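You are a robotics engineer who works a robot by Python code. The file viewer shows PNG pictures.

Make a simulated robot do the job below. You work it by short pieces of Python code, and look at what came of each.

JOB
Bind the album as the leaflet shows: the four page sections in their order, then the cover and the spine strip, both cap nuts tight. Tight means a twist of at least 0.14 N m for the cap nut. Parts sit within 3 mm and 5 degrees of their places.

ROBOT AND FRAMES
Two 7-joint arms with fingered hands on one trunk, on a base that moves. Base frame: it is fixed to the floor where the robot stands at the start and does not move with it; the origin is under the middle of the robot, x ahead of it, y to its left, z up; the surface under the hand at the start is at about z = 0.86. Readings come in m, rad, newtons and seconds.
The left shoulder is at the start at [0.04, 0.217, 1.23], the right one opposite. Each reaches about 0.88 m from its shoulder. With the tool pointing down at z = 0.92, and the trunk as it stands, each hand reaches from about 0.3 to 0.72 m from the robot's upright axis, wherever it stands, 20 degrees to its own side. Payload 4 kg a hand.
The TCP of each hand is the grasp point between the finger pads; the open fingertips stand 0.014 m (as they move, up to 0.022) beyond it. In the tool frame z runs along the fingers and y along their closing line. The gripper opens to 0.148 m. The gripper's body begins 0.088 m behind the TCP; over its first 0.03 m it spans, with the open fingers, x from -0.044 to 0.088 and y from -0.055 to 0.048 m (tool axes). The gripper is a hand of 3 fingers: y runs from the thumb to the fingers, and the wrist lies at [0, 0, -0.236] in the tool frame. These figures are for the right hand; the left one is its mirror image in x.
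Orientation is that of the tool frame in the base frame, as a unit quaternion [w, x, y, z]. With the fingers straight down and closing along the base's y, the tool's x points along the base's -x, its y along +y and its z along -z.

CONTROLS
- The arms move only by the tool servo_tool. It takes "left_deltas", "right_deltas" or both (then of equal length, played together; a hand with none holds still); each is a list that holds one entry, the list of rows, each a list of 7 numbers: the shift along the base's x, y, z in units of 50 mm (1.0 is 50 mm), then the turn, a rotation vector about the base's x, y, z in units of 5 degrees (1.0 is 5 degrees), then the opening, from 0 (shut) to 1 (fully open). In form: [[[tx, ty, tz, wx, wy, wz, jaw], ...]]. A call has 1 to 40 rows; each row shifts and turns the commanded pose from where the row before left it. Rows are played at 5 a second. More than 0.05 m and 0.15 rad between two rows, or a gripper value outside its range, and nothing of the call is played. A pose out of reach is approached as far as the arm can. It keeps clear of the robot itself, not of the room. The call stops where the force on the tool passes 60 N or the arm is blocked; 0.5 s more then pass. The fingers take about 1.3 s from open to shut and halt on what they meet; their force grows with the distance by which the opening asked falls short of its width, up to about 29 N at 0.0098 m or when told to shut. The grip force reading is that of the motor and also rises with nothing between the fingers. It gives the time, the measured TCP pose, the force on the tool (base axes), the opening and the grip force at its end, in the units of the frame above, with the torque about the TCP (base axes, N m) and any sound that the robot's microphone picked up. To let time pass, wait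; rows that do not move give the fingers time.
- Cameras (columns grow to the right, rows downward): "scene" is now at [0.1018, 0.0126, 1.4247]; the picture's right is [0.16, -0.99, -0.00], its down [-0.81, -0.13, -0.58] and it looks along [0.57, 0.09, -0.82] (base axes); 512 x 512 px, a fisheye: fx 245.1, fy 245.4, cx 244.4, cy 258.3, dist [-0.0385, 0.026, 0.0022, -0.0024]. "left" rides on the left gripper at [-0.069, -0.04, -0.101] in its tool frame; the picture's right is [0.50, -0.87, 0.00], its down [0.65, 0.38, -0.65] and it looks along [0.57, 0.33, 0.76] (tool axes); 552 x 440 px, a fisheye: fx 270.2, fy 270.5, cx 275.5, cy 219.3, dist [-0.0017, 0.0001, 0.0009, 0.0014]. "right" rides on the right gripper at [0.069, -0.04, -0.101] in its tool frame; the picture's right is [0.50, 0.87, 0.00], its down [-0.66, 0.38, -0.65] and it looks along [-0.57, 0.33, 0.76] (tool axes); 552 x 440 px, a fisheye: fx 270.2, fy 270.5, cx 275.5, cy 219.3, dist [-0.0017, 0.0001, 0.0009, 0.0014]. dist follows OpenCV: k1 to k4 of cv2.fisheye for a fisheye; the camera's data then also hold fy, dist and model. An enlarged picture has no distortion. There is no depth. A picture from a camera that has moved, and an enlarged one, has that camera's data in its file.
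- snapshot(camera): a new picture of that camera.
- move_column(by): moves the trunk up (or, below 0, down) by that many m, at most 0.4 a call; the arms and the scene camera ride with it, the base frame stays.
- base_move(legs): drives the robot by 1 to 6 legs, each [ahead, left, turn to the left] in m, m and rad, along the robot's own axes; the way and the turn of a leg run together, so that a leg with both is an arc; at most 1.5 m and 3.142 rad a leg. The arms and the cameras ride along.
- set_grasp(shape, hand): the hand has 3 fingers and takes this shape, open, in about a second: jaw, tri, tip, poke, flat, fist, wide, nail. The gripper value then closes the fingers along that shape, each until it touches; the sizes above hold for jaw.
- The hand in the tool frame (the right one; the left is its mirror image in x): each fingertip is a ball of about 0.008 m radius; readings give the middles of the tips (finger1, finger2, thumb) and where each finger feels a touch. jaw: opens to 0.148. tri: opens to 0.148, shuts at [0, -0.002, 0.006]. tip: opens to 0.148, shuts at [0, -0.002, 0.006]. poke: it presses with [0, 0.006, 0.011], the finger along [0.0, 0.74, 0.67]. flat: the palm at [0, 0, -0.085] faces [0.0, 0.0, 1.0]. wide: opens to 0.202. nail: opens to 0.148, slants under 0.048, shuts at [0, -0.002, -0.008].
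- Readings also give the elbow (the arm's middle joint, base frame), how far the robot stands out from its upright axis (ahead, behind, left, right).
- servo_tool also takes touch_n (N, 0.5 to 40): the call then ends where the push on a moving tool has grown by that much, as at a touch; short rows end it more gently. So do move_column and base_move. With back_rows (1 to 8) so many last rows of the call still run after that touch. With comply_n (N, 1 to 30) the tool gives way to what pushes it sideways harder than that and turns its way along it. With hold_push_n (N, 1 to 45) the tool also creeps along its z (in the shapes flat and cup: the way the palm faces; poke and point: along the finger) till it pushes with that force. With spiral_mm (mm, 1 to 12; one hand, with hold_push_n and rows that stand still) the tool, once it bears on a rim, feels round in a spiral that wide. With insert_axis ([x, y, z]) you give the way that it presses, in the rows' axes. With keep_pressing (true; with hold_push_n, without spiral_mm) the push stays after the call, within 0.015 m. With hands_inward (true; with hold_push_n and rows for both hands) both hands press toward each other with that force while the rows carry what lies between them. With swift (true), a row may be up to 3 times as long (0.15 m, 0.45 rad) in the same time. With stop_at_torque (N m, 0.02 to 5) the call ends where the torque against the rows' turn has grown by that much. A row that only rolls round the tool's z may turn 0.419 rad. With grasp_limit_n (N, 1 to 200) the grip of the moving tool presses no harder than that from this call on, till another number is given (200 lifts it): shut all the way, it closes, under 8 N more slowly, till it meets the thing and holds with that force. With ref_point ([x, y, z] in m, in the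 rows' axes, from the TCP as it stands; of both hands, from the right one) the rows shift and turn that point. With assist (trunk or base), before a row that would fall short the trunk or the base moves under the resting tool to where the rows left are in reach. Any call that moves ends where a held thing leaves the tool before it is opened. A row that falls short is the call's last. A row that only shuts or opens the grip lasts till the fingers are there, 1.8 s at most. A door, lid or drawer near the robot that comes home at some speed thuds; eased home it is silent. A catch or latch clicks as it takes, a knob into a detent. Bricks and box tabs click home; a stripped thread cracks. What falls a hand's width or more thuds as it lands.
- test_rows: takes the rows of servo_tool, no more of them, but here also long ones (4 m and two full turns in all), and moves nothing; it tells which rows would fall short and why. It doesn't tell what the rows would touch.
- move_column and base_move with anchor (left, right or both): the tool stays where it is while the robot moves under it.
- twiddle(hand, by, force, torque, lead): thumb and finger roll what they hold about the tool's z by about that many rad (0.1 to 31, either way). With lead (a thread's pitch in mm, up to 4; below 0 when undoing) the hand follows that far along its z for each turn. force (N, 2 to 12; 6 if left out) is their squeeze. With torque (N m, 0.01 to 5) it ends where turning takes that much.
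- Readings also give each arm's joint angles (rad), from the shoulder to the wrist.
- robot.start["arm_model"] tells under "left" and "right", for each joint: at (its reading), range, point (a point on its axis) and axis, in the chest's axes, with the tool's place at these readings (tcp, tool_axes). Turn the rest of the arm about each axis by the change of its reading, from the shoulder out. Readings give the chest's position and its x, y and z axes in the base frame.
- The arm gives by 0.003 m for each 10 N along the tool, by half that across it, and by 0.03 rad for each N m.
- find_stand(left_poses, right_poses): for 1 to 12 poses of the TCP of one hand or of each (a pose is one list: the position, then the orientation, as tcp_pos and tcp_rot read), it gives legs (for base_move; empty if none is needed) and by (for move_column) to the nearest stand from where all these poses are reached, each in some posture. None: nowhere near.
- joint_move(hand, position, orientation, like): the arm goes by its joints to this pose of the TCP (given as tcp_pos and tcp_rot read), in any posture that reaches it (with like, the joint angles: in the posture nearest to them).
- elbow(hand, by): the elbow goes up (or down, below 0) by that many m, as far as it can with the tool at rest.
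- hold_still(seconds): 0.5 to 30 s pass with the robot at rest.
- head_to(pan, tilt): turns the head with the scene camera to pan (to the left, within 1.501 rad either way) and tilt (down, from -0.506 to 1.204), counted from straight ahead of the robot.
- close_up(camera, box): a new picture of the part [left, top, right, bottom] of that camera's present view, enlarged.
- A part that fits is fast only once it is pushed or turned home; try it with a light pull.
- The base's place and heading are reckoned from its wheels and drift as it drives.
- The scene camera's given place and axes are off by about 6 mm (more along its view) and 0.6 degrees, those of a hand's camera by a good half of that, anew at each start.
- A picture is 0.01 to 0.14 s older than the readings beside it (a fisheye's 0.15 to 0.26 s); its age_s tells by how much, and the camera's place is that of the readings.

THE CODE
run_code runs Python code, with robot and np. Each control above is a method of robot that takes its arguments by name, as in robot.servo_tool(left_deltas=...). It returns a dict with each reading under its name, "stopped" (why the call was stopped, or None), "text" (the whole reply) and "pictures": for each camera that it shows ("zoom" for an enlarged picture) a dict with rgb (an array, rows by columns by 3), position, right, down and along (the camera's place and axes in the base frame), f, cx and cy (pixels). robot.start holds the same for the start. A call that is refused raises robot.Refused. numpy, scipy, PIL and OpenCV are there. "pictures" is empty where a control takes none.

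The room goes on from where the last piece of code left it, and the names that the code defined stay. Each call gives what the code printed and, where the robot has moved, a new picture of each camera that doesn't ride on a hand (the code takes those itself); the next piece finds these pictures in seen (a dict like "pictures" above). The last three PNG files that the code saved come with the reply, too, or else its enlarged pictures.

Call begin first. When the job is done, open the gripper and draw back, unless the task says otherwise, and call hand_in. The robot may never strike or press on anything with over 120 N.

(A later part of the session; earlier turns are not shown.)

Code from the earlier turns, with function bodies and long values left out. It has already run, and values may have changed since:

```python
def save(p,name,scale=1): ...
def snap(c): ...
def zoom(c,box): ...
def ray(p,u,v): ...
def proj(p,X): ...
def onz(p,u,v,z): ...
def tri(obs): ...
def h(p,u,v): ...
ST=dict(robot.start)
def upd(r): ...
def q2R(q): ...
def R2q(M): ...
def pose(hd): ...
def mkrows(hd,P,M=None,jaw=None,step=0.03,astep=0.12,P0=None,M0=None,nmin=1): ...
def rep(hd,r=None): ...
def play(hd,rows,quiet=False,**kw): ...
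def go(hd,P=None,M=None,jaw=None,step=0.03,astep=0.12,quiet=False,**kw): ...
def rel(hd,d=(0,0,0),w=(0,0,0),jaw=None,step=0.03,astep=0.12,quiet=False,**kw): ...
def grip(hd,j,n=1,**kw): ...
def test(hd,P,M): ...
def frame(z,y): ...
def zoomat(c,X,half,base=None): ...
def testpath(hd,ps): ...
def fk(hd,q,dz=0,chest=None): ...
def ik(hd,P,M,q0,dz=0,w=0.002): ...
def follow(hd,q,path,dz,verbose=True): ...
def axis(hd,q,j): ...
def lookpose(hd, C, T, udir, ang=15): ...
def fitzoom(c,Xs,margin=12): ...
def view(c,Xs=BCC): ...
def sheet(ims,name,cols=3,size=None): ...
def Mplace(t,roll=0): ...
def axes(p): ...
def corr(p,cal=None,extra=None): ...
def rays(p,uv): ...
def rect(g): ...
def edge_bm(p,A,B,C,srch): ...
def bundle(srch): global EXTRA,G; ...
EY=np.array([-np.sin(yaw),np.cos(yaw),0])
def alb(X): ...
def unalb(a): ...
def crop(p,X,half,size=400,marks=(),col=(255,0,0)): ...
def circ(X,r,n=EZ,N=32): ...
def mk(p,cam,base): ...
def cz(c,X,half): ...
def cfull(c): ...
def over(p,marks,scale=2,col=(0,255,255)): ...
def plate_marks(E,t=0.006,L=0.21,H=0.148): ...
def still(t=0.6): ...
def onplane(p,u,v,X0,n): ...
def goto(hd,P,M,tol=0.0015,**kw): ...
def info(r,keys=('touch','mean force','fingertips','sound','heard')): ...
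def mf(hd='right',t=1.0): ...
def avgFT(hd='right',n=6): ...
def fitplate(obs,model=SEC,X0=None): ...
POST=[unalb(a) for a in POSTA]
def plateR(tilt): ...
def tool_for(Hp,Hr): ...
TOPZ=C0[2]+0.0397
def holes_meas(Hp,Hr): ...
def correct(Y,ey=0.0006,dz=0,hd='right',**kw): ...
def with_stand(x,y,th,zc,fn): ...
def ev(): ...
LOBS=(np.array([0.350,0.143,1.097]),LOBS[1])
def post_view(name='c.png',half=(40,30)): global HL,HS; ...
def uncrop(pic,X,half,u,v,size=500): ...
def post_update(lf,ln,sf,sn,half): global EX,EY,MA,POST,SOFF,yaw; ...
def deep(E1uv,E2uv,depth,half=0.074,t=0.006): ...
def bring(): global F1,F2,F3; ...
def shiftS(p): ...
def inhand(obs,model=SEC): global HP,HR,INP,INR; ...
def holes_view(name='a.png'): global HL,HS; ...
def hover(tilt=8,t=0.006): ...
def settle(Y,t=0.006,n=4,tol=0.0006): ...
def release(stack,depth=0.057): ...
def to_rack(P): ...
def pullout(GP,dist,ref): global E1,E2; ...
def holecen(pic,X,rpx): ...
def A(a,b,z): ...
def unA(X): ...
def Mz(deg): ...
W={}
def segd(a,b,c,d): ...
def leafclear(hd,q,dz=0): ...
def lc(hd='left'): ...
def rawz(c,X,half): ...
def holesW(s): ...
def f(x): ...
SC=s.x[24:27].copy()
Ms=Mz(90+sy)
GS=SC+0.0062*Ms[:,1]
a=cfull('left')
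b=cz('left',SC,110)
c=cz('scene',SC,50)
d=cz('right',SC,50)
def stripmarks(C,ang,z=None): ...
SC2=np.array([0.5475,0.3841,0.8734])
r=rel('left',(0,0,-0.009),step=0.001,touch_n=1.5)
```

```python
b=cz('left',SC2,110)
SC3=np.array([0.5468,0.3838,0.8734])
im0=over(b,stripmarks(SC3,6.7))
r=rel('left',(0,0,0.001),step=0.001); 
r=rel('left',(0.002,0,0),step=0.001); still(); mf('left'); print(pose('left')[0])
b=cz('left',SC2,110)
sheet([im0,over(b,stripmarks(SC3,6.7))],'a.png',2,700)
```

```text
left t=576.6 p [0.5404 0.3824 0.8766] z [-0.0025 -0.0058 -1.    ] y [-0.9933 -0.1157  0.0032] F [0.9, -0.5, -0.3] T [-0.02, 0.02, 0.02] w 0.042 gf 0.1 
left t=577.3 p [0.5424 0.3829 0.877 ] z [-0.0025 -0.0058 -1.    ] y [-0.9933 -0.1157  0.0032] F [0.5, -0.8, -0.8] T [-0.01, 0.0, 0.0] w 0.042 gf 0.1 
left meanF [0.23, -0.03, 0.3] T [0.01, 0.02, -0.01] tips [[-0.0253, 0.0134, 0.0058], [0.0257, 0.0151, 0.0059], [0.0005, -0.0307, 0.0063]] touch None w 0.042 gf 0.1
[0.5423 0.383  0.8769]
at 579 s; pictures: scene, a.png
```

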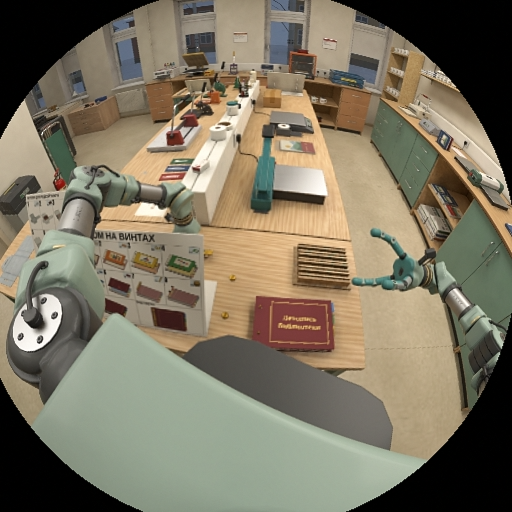

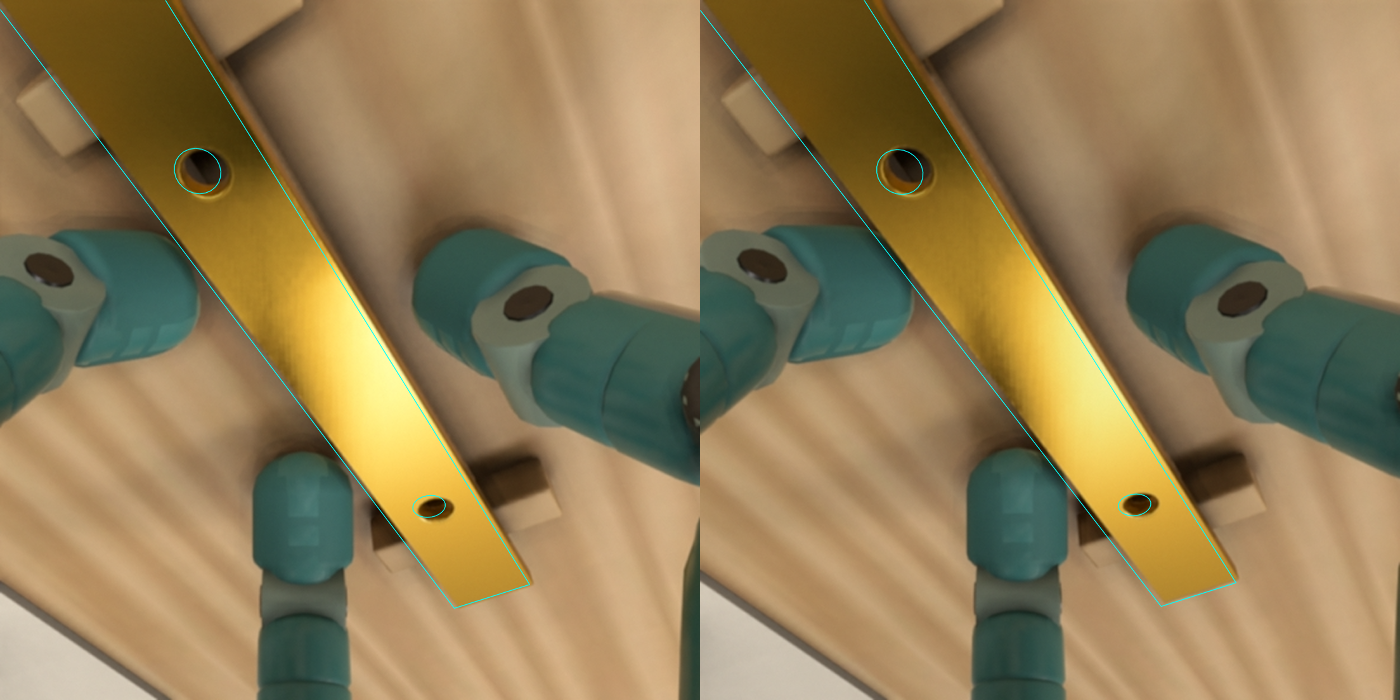

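```python
r=grip('left',0.225,n=3,grasp_limit_n=3); mf('left')
i1=cz('right',SC2,30)
r=grip('left',0.19,n=3,grasp_limit_n=3); mf('left')
i2=cz('right',SC2,30); i3=cz('left',SC2,110)
sheet([i1,i2,over(i3,stripmarks(SC2,6.4))],'a.png',3,600)
```

```text
left t=580.1 p [0.5423 0.383  0.8769] z [-0.0025 -0.0058 -1.    ] y [-0.9933 -0.1157  0.0032] F [0.5, 0.3, -0.3] T [0.02, 0.0, -0.02] w 0.0322 gf 0.1 
left meanF [0.41, -0.05, 0.03] T [-0.01, -0.03, 0.02] tips [[-0.0208, 0.0115, 0.0066], [0.0213, 0.0115, 0.0065], [0.0, -0.0249, 0.0052]] touch None w 0.033 gf 0.1
left t=582.5 p [0.5422 0.3829 0.8772] z [-0.0025 -0.0058 -1.    ] y [-0.9933 -0.1157  0.0032] F [-0.4, 0.1, 0.4] T [-0.01, 0.01, -0.04] w 0.0263 gf 0.9 
    left_touch: [[-0.0174, 0.0031, 0.0064], [0.0172, 0.003, 0.0056], [0.0003, -0.0148, 0.0062]]
left meanF [0.18, -0.15, 0.21] T [-0.02, -0.02, -0.04] tips [[-0.0177, 0.0101, 0.0043], [0.0177, 0.0114, 0.0057], [0.0005, -0.0224, 0.0058]] touch [[-0.0178, 0.0034, 0.0046], [0.0186, 0.0026, 0.0061], [-0.0001, -0.0149, 0.0058]] w 0.0268 gf 0.7
at 583 s; pictures: scene, a.png
```

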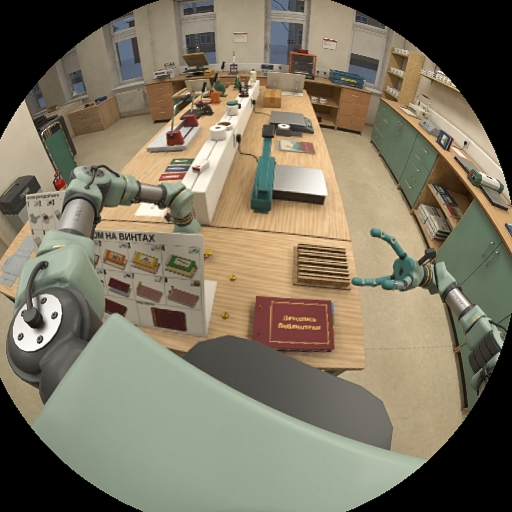

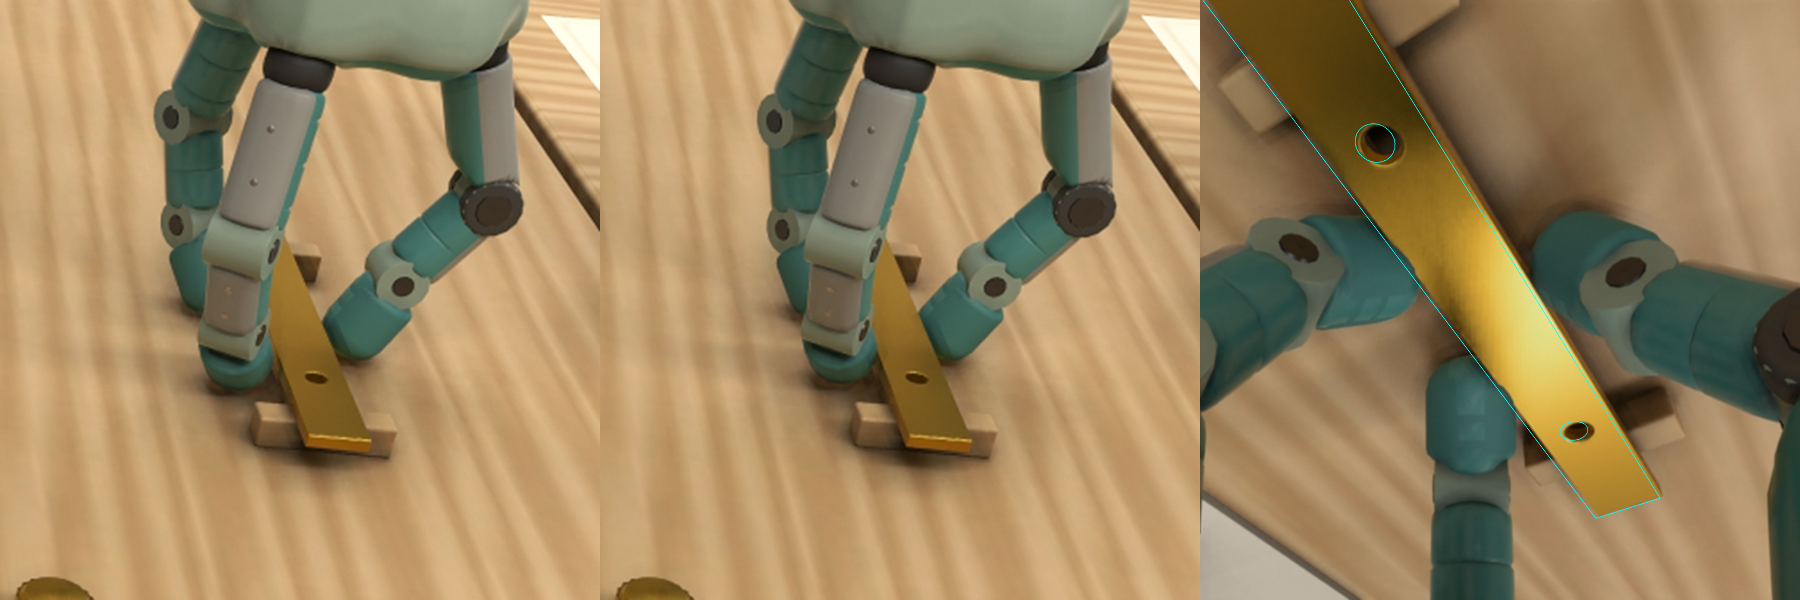

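```python
r=grip('left',0.165,n=3,grasp_limit_n=4); mf('left')
i1=cz('right',SC2,30)
r=rel('left',(0,0,0.008),step=0.002); mf('left')
i2=cz('right',SC2,30); i3=cz('left',SC2,110)
sheet([i1,i2,over(i3,stripmarks(SC2+[0,0,0.008],6.4))],'a.png',3,600)
```

```text
left t=584.2 p [0.5422 0.3831 0.8768] z [-0.0025 -0.0058 -1.    ] y [-0.9933 -0.1157  0.0032] F [-0.6, -0.2, 1.3] T [0.04, -0.03, 0.03] w 0.0263 gf 4.1 
    left_touch: [[-0.0144, 0.0026, 0.0048], [0.0146, 0.0032, 0.0058], [0.0005, -0.0145, 0.0056]]
left meanF [-0.17, 0.16, -0.01] T [-0.02, -0.02, -0.01] tips [[-0.0148, 0.0098, 0.0049], [0.0156, 0.0101, 0.0048], [0.0, -0.0209, 0.006]] touch [[-0.015, 0.0025, 0.006], [0.015, 0.0029, 0.0048], [0.0004, -0.0151, 0.0062]] w 0.026 gf 4.2
left t=586.3 p [0.5415 0.3816 0.884 ] z [-0.0038 -0.0073 -1.    ] y [-0.9933 -0.1157  0.0046] F [0.0, -0.5, -1.3] T [-0.03, 0.02, 0.01] w 0.0258 gf 3.5 
    left_touch: [[-0.0153, 0.0029, 0.0049], [0.0142, 0.0029, 0.0047], [0.0001, -0.0149, 0.006]]
left meanF [0.02, 0.06, -1.13] T [-0.01, -0.02, 0.01] tips [[-0.0148, 0.0098, 0.0049], [0.0141, 0.0109, 0.0043], [0.0, -0.0209, 0.006]] touch [[-0.0145, 0.004, 0.0041], [0.0137, 0.0029, 0.0045], [-0.0004, -0.0149, 0.0064]] w 0.0258 gf 3.3
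at 587 s; pictures: scene, a.png
```

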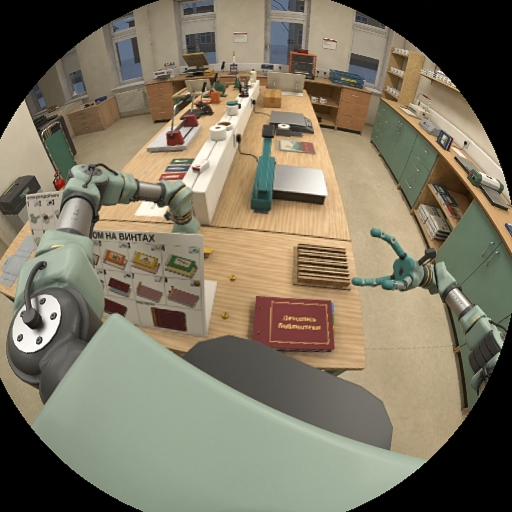

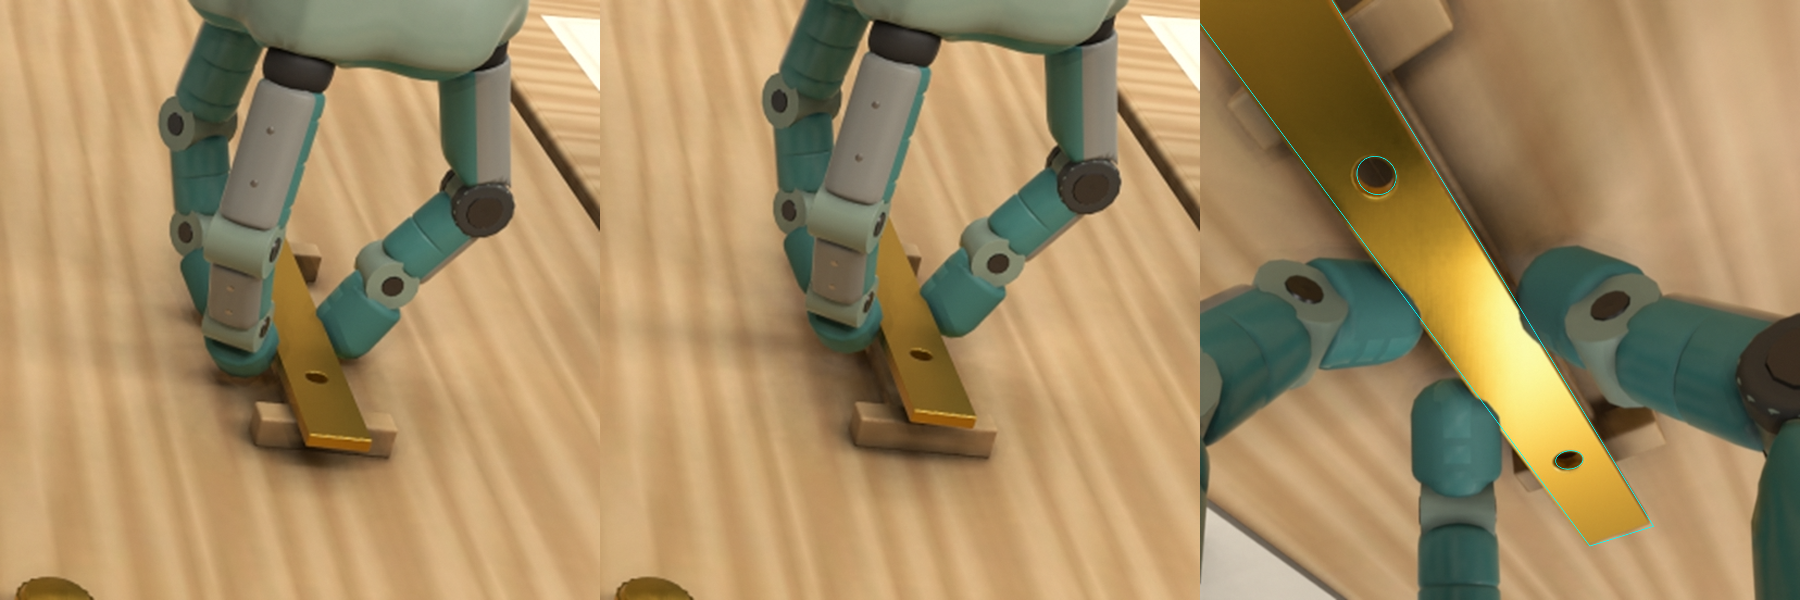

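```python
still(3); mf('left')
print(POST, W.keys() if hasattr(W,'keys') else W, LOBS)
```

```text
left meanF [0.17, 0.12, -0.87] T [-0.04, 0.0, 0.01] tips [[-0.0148, 0.0098, 0.0049], [0.0141, 0.0109, 0.0043], [0.0, -0.0209, 0.006]] touch [[-0.0156, 0.0026, 0.0046], [0.0143, 0.0026, 0.0048], [0.0001, -0.0151, 0.0059]] w 0.0258 gf 4.2
[array([0.3831, 0.1055, 0.9007]), array([0.3036, 0.0932, 0.9007])] dict_keys(['sh1', 'sh2', 's1', 's2', 's3', 's4', 'lf_TR', 'lf_BR', 'lf_back', 'nutF', 'nutN', 'duct', 'postF', 'lf_TL']) (array([0.35 , 0.143, 1.097]), array([[-0.5128,  0.8582, -0.0236],
       [ 0.8079,  0.473 , -0.3515],
       [-0.2905, -0.1993, -0.9359]]))
at 591 s; pictures: scene
```

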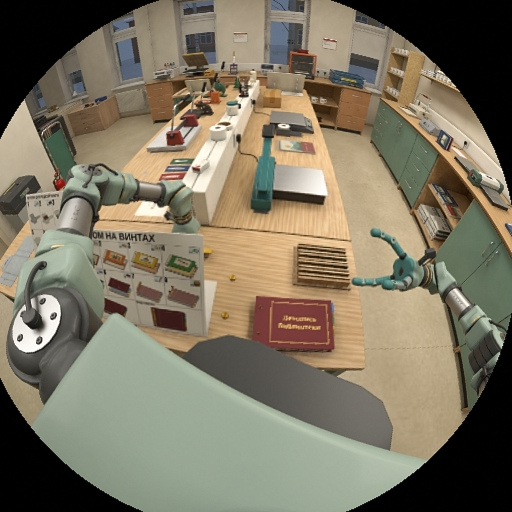

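```python
PM=np.mean(POST,0)
Mp=Mz(8.8)
path=[((0.542,0.383,1.0),Ms),((0.542,0.383,1.14),Ms),((0.53,0.25,1.15),Mz(75)),((0.48,0.13,1.13),Mz(50)),((0.40,0.09,1.08),Mz(25)),((0.345,0.094,1.02),Mp),((0.345,0.094,0.90),Mp)]
qs,w=follow('left',np.array(ST['left_joint angles']),path,0)
for q in qs: print(leafclear('left',q))
testpath('left',path)
print(robot.start['arm_model']['left'])
```

```text
[0.542 0.383 1.   ] [ 1.75  1.1  -2.18  1.53 -1.84  1.34  0.36] 0.0000 [0.32   0.5082 1.3502] ax6 [-0.    0.87  0.5 ]
   [0.542 0.383 1.14 ] [ 2.1   1.12 -2.21  1.57 -1.87  1.71  0.2 ] 0.0000 [0.2994 0.5175 1.4092] ax6 [-0.15  0.85  0.5 ]
   [0.53 0.25 1.15] [ 2.04  0.9  -2.11  1.7  -1.8   1.65  0.19] 0.0000 [0.3471 0.4563 1.4308] ax6 [0.17 0.85 0.5 ]
   [0.48 0.13 1.13] [ 1.95  0.69 -2.03  1.86 -1.79  1.55  0.17] 0.0000 [0.386  0.3843 1.4332] ax6 [0.5  0.71 0.5 ]
   [0.4  0.09 1.08] [ 1.87  0.6  -2.03  2.11 -1.91  1.43  0.15] 0.0000 [0.4027 0.3518 1.4132] ax6 [0.74 0.44 0.5 ]
   [0.345 0.094 1.02 ] [ 1.76  0.56 -2.11  2.27 -2.12  1.34  0.17] 0.0000 [0.4132 0.336  1.3776] ax6 [0.84 0.2  0.5 ]
   [0.345 0.094 0.9  ] [ 1.49  0.5  -2.21  2.09 -2.36  1.22  0.24] 0.0000 [0.4169 0.3174 1.2874] ax6 [0.85 0.14 0.5 ]
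[np.float64(0.233), np.float64(0.168), np.float64(0.144)]
[np.float64(0.295), np.float64(0.27), np.float64(0.145)]
[np.float64(0.304), np.float64(0.283), np.float64(0.118)]
[np.float64(0.299), np.float64(0.269), np.float64(0.141)]
[np.float64(0.281), np.float64(0.237), np.float64(0.162)]
[np.float64(0.25), np.float64(0.195), np.float64(0.152)]
[np.float64(0.163), np.float64(0.106), np.float64(0.15)]
9 every row is in reach
left fingertips at the last pose, as now bent (base frame): [[0.36, 0.107, 0.896], [0.332, 0.103, 0.897], [0.35, 0.074, 0.895]]
{'at': [2.16752, 0.69708, -1.90119, 1.50168, -1.82457, 2.05617, -1.51163], 'range': [[-1.15192, 2.96706], [-0.40143, 2.56563], [-2.56563, 2.56563], [0.03491, 2.51327], [-2.86234, 2.86234], [-2.86234, 2.86234], [-3.00197, 3.00197]], 'point': [[0.0343, 0.1459, 0.0011], [0.0343, 0.216, 0.0011], [0.1036, 0.2864, 0.0486], [0.2858, 0.4286, 0.1619], [0.3679, 0.389, 0.1841], [0.5051, 0.2607, 0.2041], [0.5055, 0.2608, 0.1491]], 'axis': [[0.0, -1.0, -0.0004], [-0.5658, -0.0004, 0.8246], [-0.6322, -0.6418, -0.4341], [0.3634, 0.2492, -0.8977], [-0.7263, 0.6792, -0.1055], [0.0467, 0.8642, 0.501], [-0.0086, -0.0005, 1.0]], 'slides': [False, False, False, False, False, False, False], 'tcp': [0.5071, 0.2608, -0.0316], 'tool_axes': [[-1.0, -0.0002, -0.0086], [-0.0002, 1.0, 0.0005], [0.0086, 0.0005, -1.0]]}
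at 591 s; pictures: scene
```

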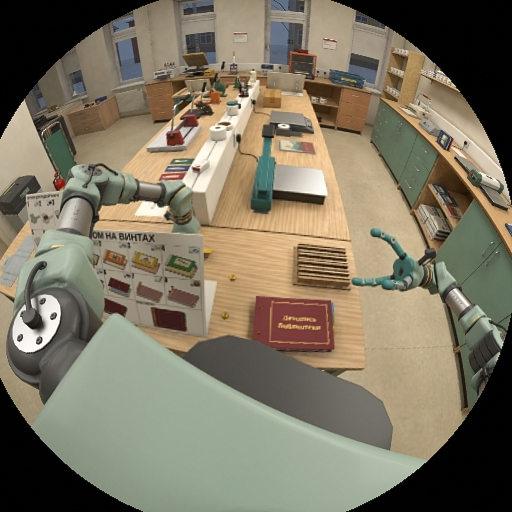

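```python
path[-2]=((0.3425,0.105,1.0),Mp)
for P,M in path[:-1]:
    r=go('left',P,M,step=0.02,astep=0.07,quiet=True); lc(); print(ST['left_width'],ST['left_finger_force'],r.get('left_touch'))
    if r['stopped']: break
mf('left')
sheet([cfull('left'),cz('scene',PM+[0,0,0.05],70),cz('right',PM+[0,0,0.05],100)],'a.png',3,600)
```

```text
clear upper/fore/hand [0.234, 0.169, 0.142] elbow [0.3147, 0.5146, 1.3504] [1.754, 1.121, -2.157, 1.543, -1.861, 1.358, 0.358]
0.0259 4.2 [[-0.0139, 0.004, 0.0045], [0.0143, 0.0031, 0.0037], [0.0003, -0.0154, 0.0057]]
  clear upper/fore/hand [0.288, 0.266, 0.139] elbow [0.2939, 0.5246, 1.4004] [2.063, 1.154, -2.124, 1.592, -1.932, 1.766, 0.188]
0.0256 3.6 [[-0.0142, 0.0039, 0.0052], [0.0135, 0.0029, 0.0044], [-0.0001, -0.0146, 0.0059]]
  clear upper/fore/hand [0.297, 0.28, 0.112] elbow [0.3437, 0.464, 1.422] [2.009, 0.934, -2.047, 1.728, -1.854, 1.702, 0.197]
0.0256 3.6 [[-0.0132, 0.0027, 0.0051], [0.0135, 0.0026, 0.0046], [0.0005, -0.0145, 0.0058]]
  clear upper/fore/hand [0.292, 0.268, 0.14] elbow [0.3825, 0.39, 1.425] [1.92, 0.716, -1.953, 1.876, -1.841, 1.613, 0.164]
0.0256 4.0 [[-0.0144, 0.0026, 0.0046], [0.0135, 0.0036, 0.0049], [0.0, -0.0154, 0.0056]]
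  clear upper/fore/hand [0.275, 0.234, 0.159] elbow [0.3998, 0.3594, 1.4024] [1.843, 0.625, -1.988, 2.131, -1.946, 1.475, 0.15]
0.0255 3.4 [[-0.0124, 0.0033, 0.0051], [0.0125, 0.0034, 0.004], [-0.0002, -0.0147, 0.0054]]
  clear upper/fore/hand [0.231, 0.177, 0.14] elbow [0.4125, 0.3511, 1.355] [1.693, 0.602, -2.098, 2.3, -2.204, 1.379, 0.171]
0.0256 3.3 [[-0.0142, 0.0022, 0.0052], [0.0139, 0.003, 0.0052], [0.0003, -0.0148, 0.006]]
left meanF [0.05, 0.21, -0.96] T [0.03, -0.01, 0.0] tips [[-0.0153, 0.0098, 0.005], [0.0152, 0.0095, 0.0051], [0.0004, -0.0219, 0.0061]] touch [[-0.0147, 0.0024, 0.0048], [0.0156, 0.0033, 0.0051], [-0.0005, -0.0144, 0.0055]] w 0.0247 gf 1.4
at 604 s; pictures: scene, a.png
```

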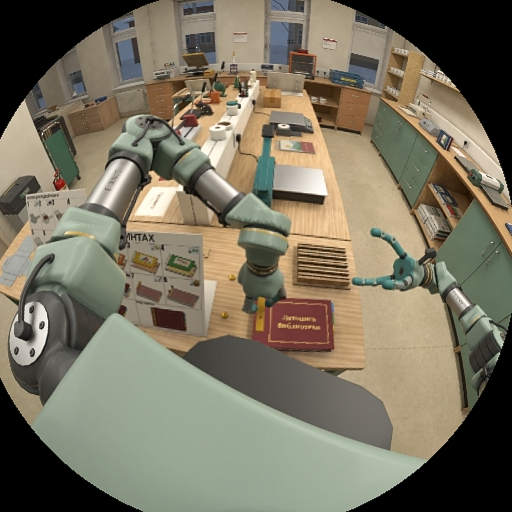

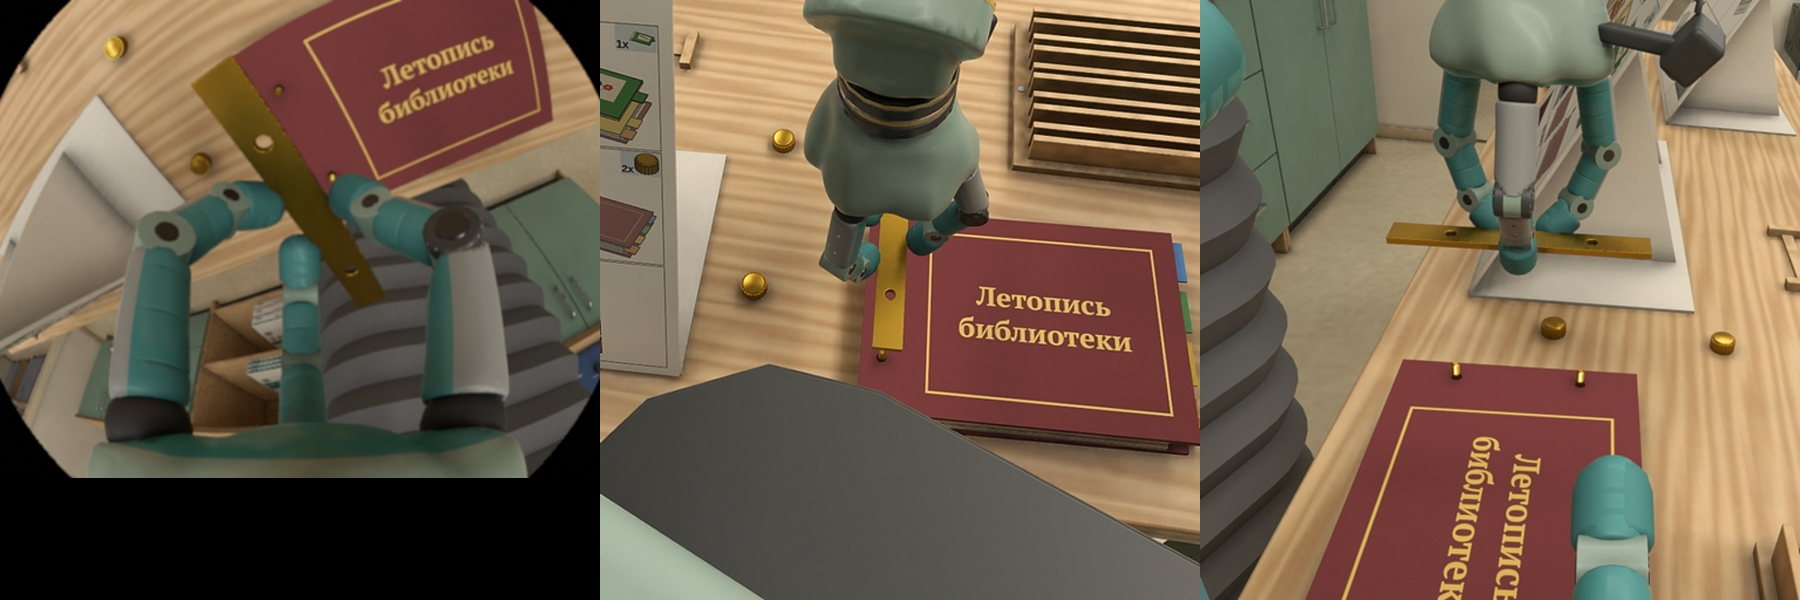

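```python
r=go('left',(0.3425,0.105,0.93),Mp,jaw=0.16,step=0.02,grasp_limit_n=4); lc(); mf('left')
P,M=pose('left'); print(P,M)
SCt=np.array([0,-0.0058,0.004])
Cs=P+M@SCt
HL=cz('left',(Cs+PM)/2,100); HR=cz('right',(Cs+PM)/2,55); HS=cz('scene',(Cs+PM)/2,36)
marks=stripmarks(Cs,8.8-90)+[np.r_[p[:2],TOPZ] for p in POST]
save(over(HL,marks),'a.png'); save(over(HR,marks),'b.png'); save(over(HS,marks),'c.png')
```

```text
left t=605.4 p [0.3429 0.1075 0.9304] z [-0.0018 -0.0021 -1.    ] y [-0.1476  0.989  -0.0018] F [1.0, 0.5, -0.9] T [-0.01, -0.01, 0.04] w 0.0236 gf 0.8 
    left_touch: [[-0.0151, 0.003, 0.0052], [0.0156, 0.0022, 0.005], [0.0003, -0.0154, 0.0057]]
  clear upper/fore/hand [0.185, 0.124, 0.135] elbow [0.4139, 0.3368, 1.3081] [1.552, 0.572, -2.19, 2.206, -2.354, 1.276, 0.225]
left meanF [0.19, 0.05, -0.72] T [-0.01, 0.03, 0.0] tips [[-0.0143, 0.0104, 0.0042], [0.014, 0.0098, 0.0048], [0.0002, -0.0211, 0.0056]] touch [[-0.0137, 0.0031, 0.0048], [0.0142, 0.0032, 0.0046], [-0.0002, -0.0145, 0.006]] w 0.0241 gf 2.2
[0.3428 0.1073 0.9309] [[-0.9893 -0.1457 -0.0017]
 [-0.1457  0.9893 -0.0041]
 [ 0.0023 -0.0038 -1.    ]]
at 606 s; pictures: scene, a.png, b.png, c.png
```

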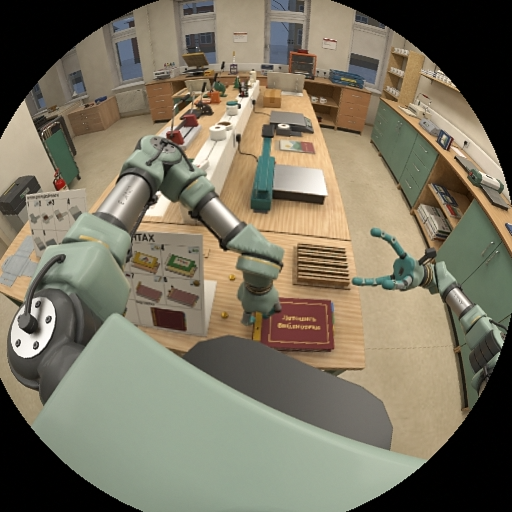

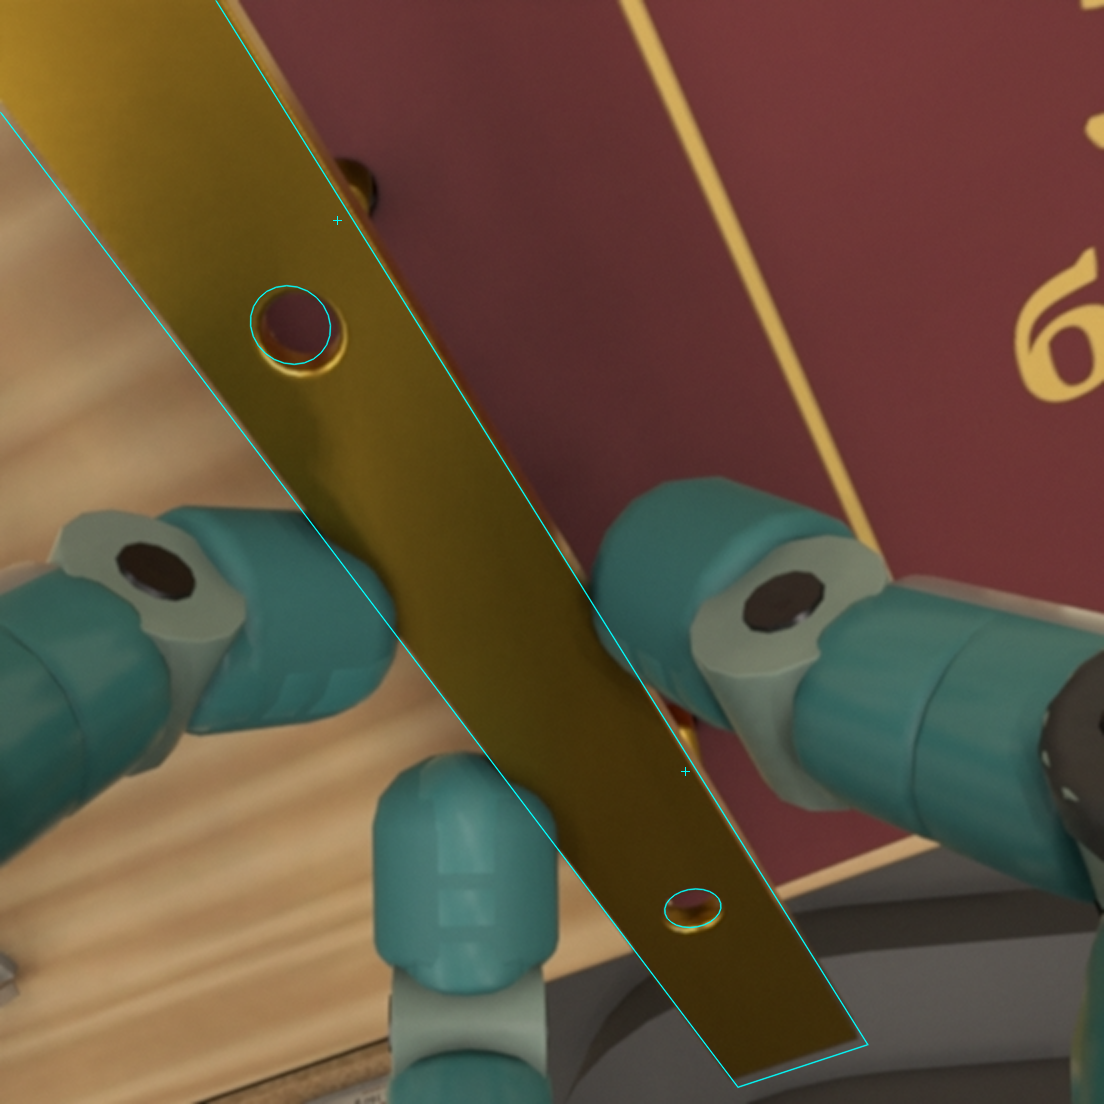

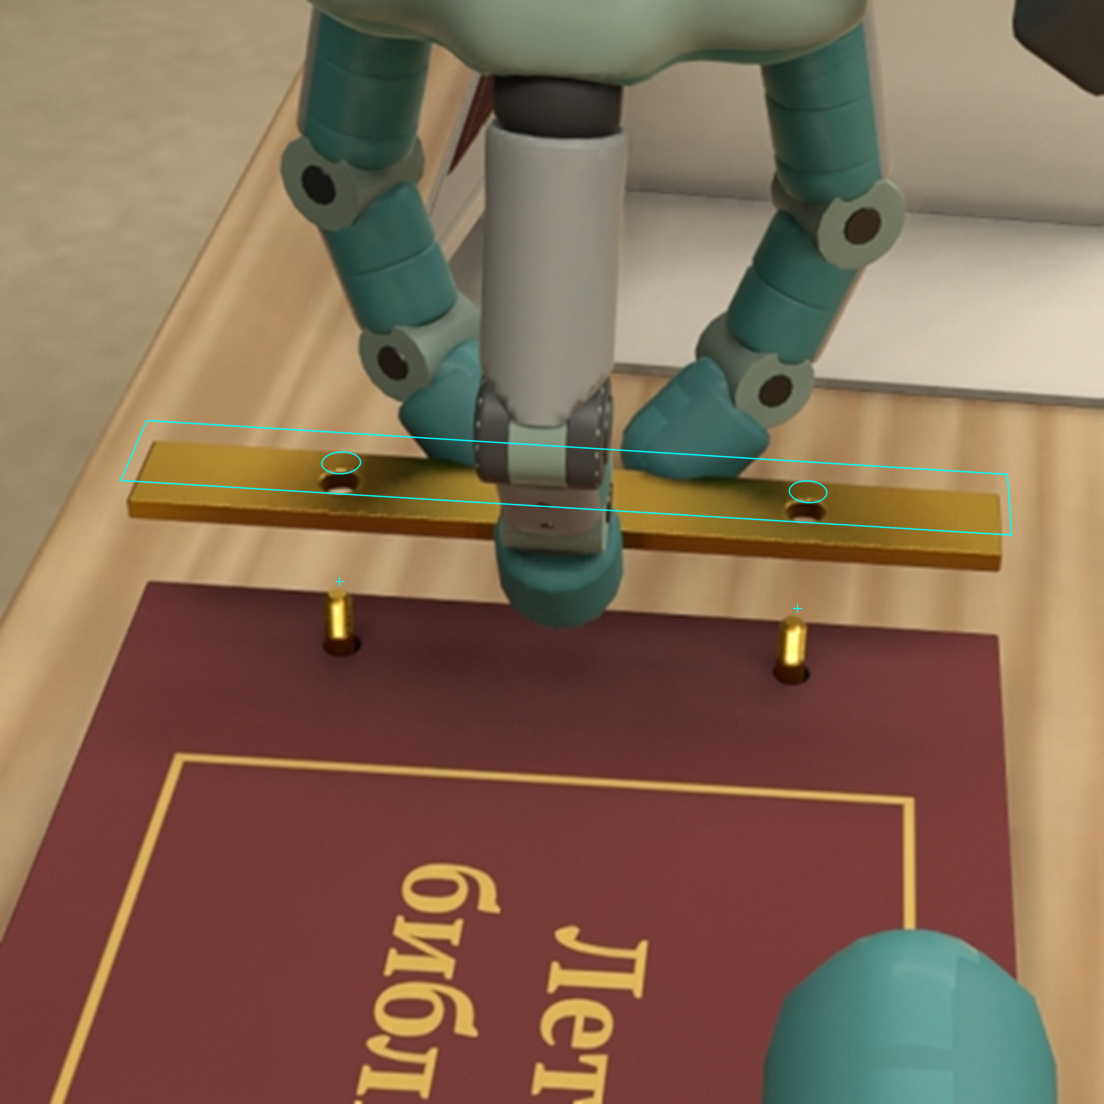

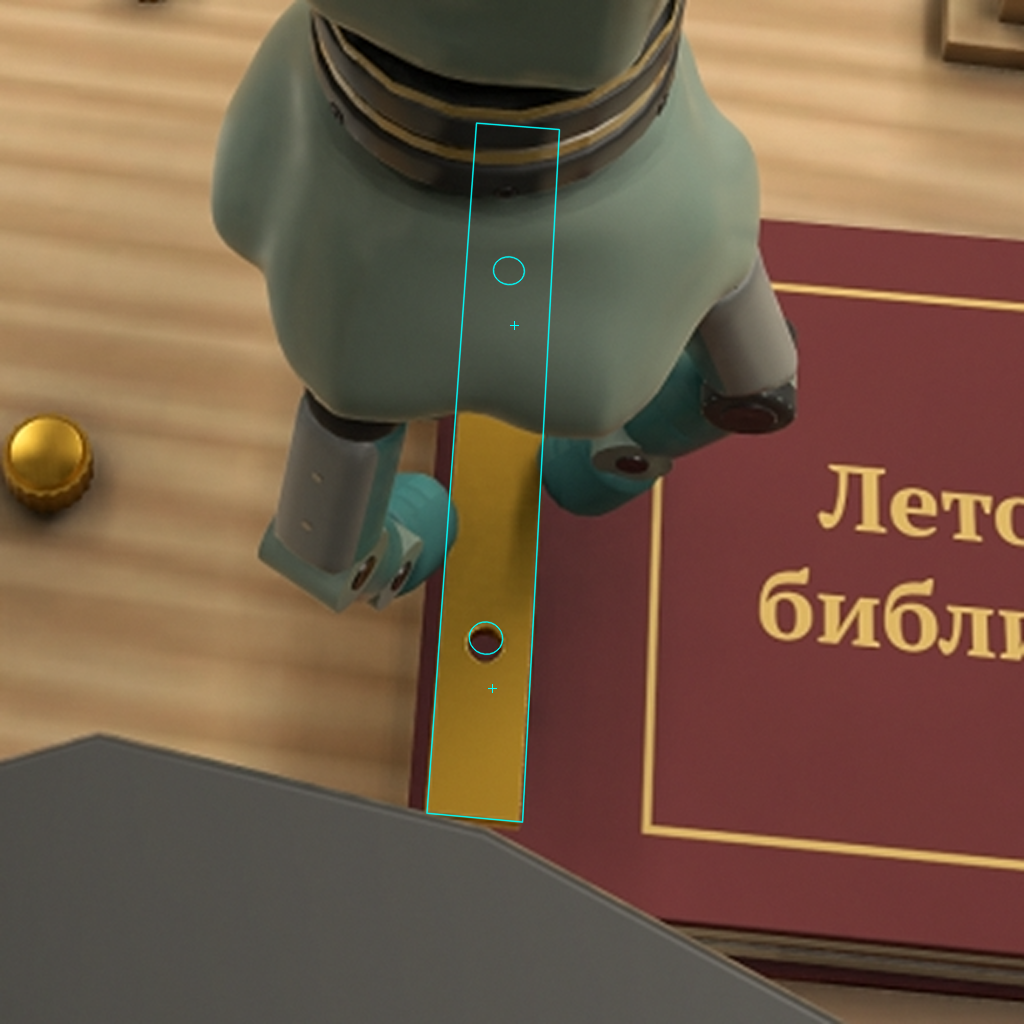

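```python
r=rel('left',EY*0.018,jaw=0.15,step=0.01,grasp_limit_n=4); mf('left'); lc()
P,M=pose('left'); Cs=P+M@SCt
HL=cz('left',PM,100); HR=cz('right',PM,55); HS=cz('scene',PM,36)
marks=stripmarks(Cs,8.8-90)+[np.r_[p[:2],TOPZ] for p in POST]
ims=[]
for pic,hf in((HL,40),(HR,25),(HS,25)):
    for P_ in POST:
        T_=np.r_[P_[:2],TOPZ]; ims.append(crop(pic,T_,hf,500,[T_],(0,255,255)))
sheet([ims[i] for i in (0,2,4,1,3,5)],'b.png',3,500)
save(over(HL,marks),'a.png')
```

```text
left t=607.3 p [0.3394 0.1238 0.9309] z [-0.0017 -0.0041 -1.    ] y [-0.1457  0.9893 -0.0038] F [0.2, 0.4, -0.7] T [0.0, -0.01, -0.01] w 0.0234 gf 3.4 
    left_touch: [[-0.0144, 0.0028, 0.0045], [0.014, 0.0024, 0.0053], [0.0004, -0.0153, 0.0062]]
left meanF [-0.11, -0.06, -0.86] T [-0.04, 0.0, 0.03] tips [[-0.0143, 0.0104, 0.0042], [0.0135, 0.009, 0.0054], [0.0002, -0.0211, 0.0056]] touch [[-0.0137, 0.003, 0.0044], [0.0136, 0.0029, 0.0037], [0.0009, -0.0149, 0.0062]] w 0.0234 gf 4.2
  clear upper/fore/hand [0.187, 0.119, 0.117] elbow [0.4106, 0.3557, 1.3085] [1.557, 0.618, -2.21, 2.241, -2.379, 1.276, 0.22]
at 608 s; pictures: scene, b.png, a.png
```

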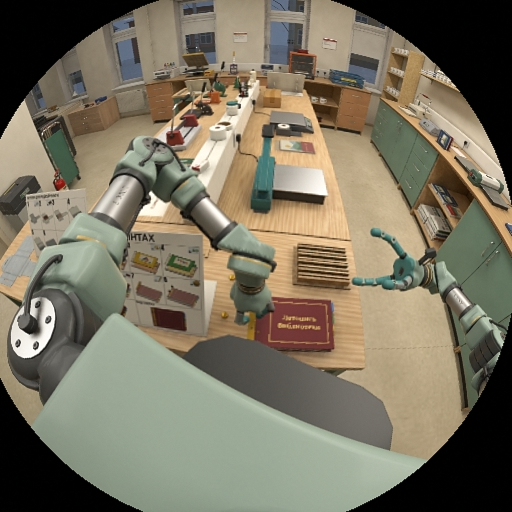

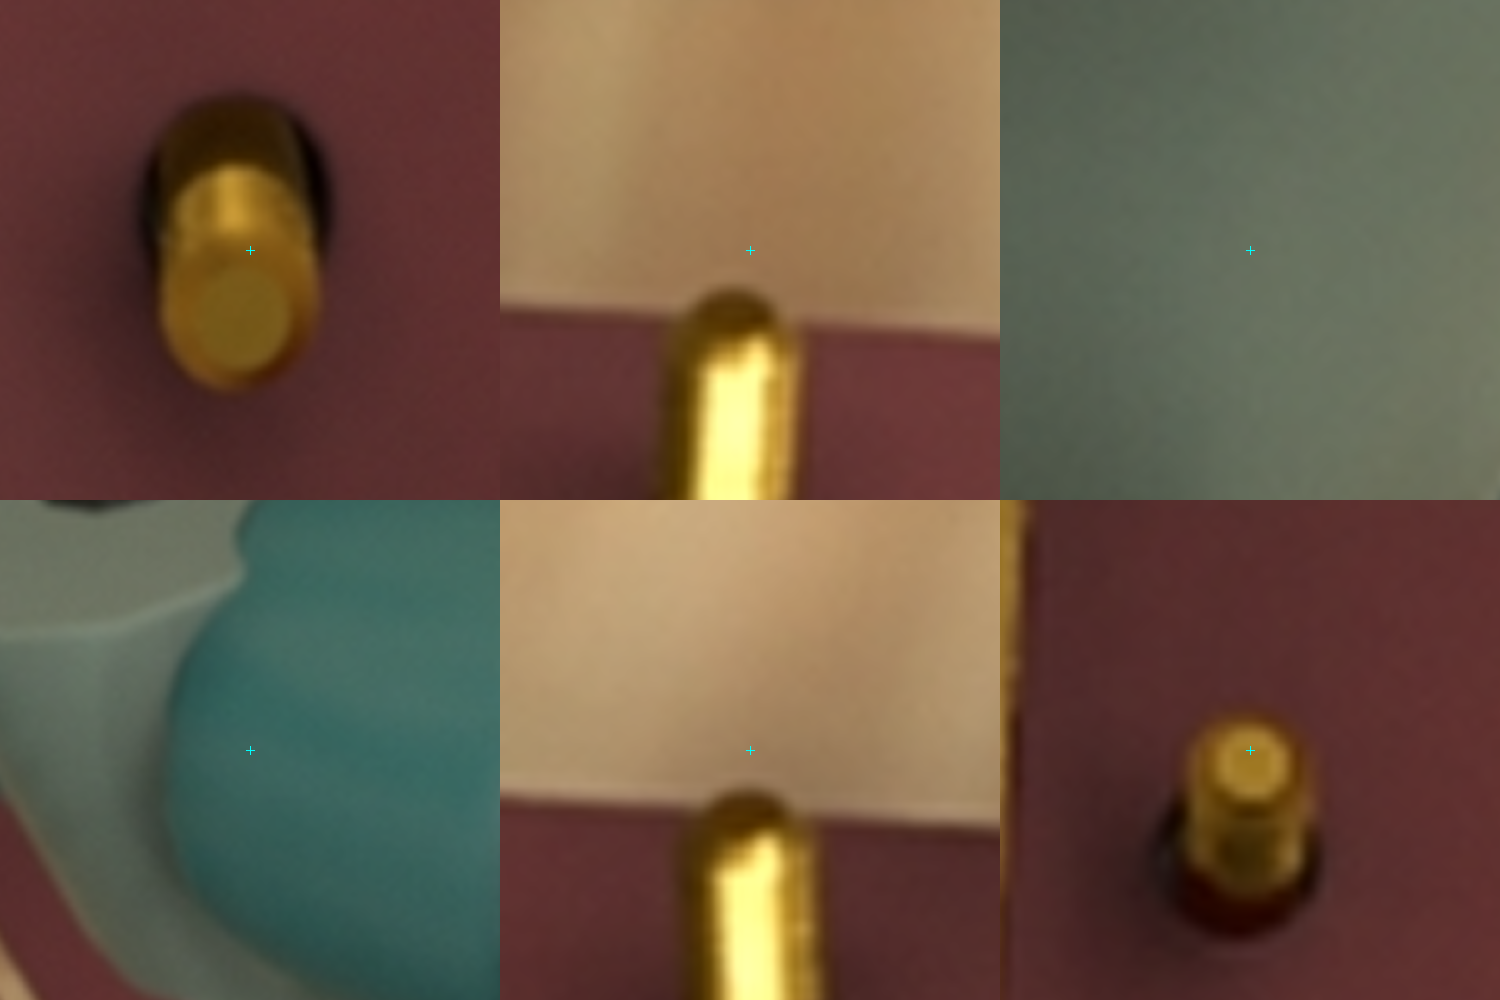

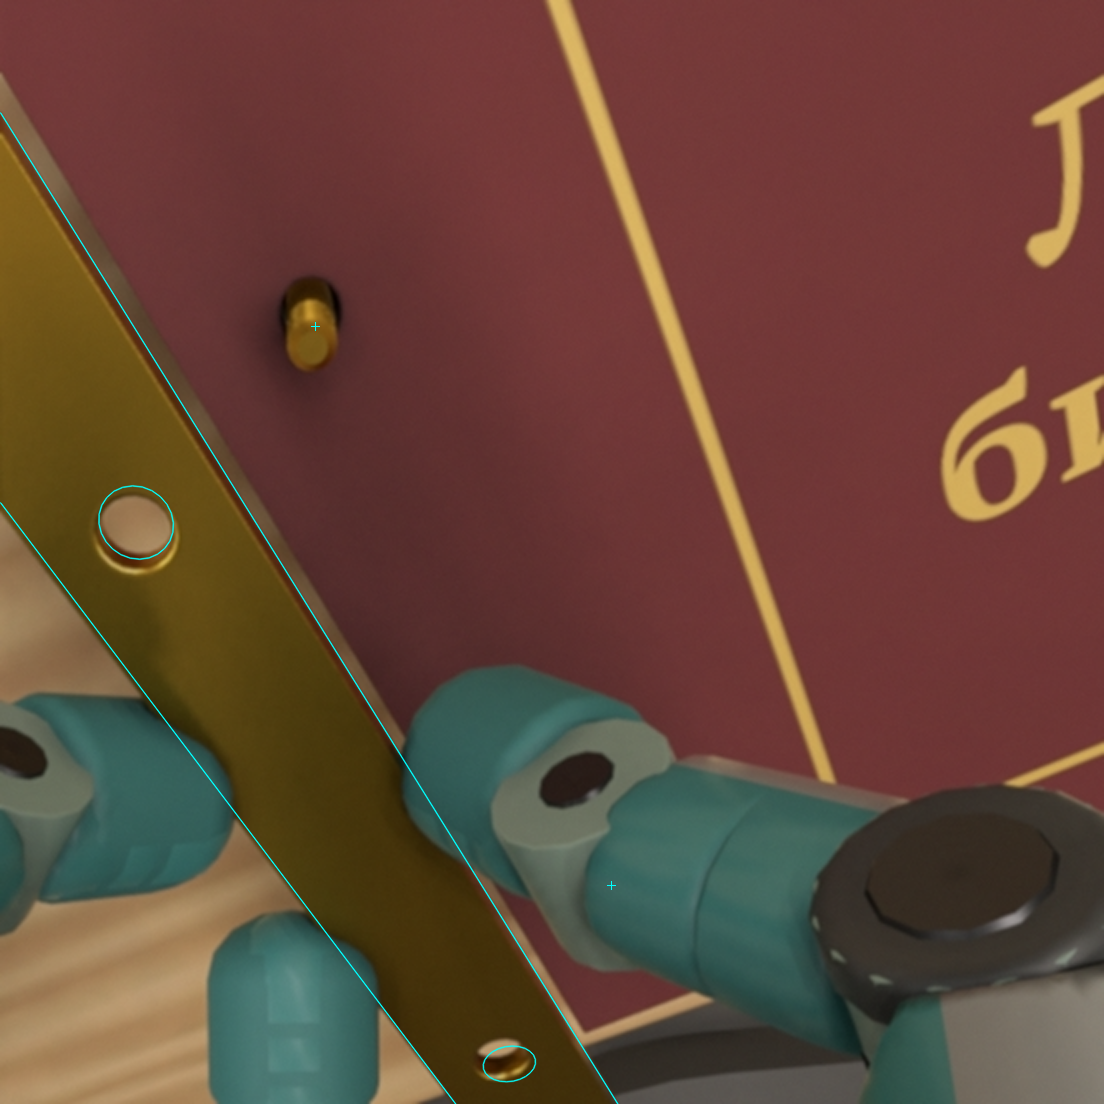

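```python
T0=np.r_[POST[0][:2],TOPZ]; T1=np.r_[POST[1][:2],TOPZ]
pf=onz(*uncrop(HL,T0,40,243,318),TOPZ); print('far post by left',pf,(pf-T0)*1e3)
pn=onz(*uncrop(HS,T1,25,1252,765),TOPZ); print('near post by scene',pn,(pn-T1)*1e3)
print('tri far',tri([uncrop(HL,T0,40,243,318),uncrop(HR,T0,25,735,310)]))
print('tri near',tri([uncrop(HS,T1,25,1252,765),uncrop(HR,T1,25,750,812)]))
for z in (0.9255,0.927,0.9285):
    a=onz(*h(HL,136,531),z); b_=onz(*h(HL,503,1060),z); print(z,a,b_,np.linalg.norm(a-b_),np.degrees(np.arctan2(*(a-b_)[[1,0]])), M.T@(a-P), M.T@(b_-P))
save(over(HR,marks),'a.png'); save(over(HS,marks),'b.png')
```

```text
far post by left [0.3813 0.1064 0.9029] [-1.7446  0.9099  0.    ]
near post by scene [0.303  0.0929 0.9029] [-0.5659 -0.2501  0.    ]
tri far (array([0.3816, 0.1066, 0.8996]), [0.0010287370401104703, 0.001028730333128057])
tri near (array([0.3038, 0.0929, 0.9005]), [0.0001891089103511374, 0.0001904645589205386])
0.9255 [0.3786 0.1247 0.9255] [0.3001 0.1124 0.9255] 0.0794921150767844 8.835934100236363 [-0.039  -0.0046  0.0053] [ 0.0405 -0.0053  0.0055]
0.927 [0.3791 0.1243 0.927 ] [0.3017 0.1122 0.927 ] 0.07833492710835764 8.83593410023638 [-0.0394 -0.0051  0.0038] [ 0.0389 -0.0058  0.004 ]
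0.9285 [0.3796 0.1238 0.9285] [0.3033 0.112  0.9285] 0.07717773913993108 8.835934100236372 [-0.0398 -0.0056  0.0023] [ 0.0374 -0.0062  0.0025]
at 608 s; pictures: a.png, b.png
```

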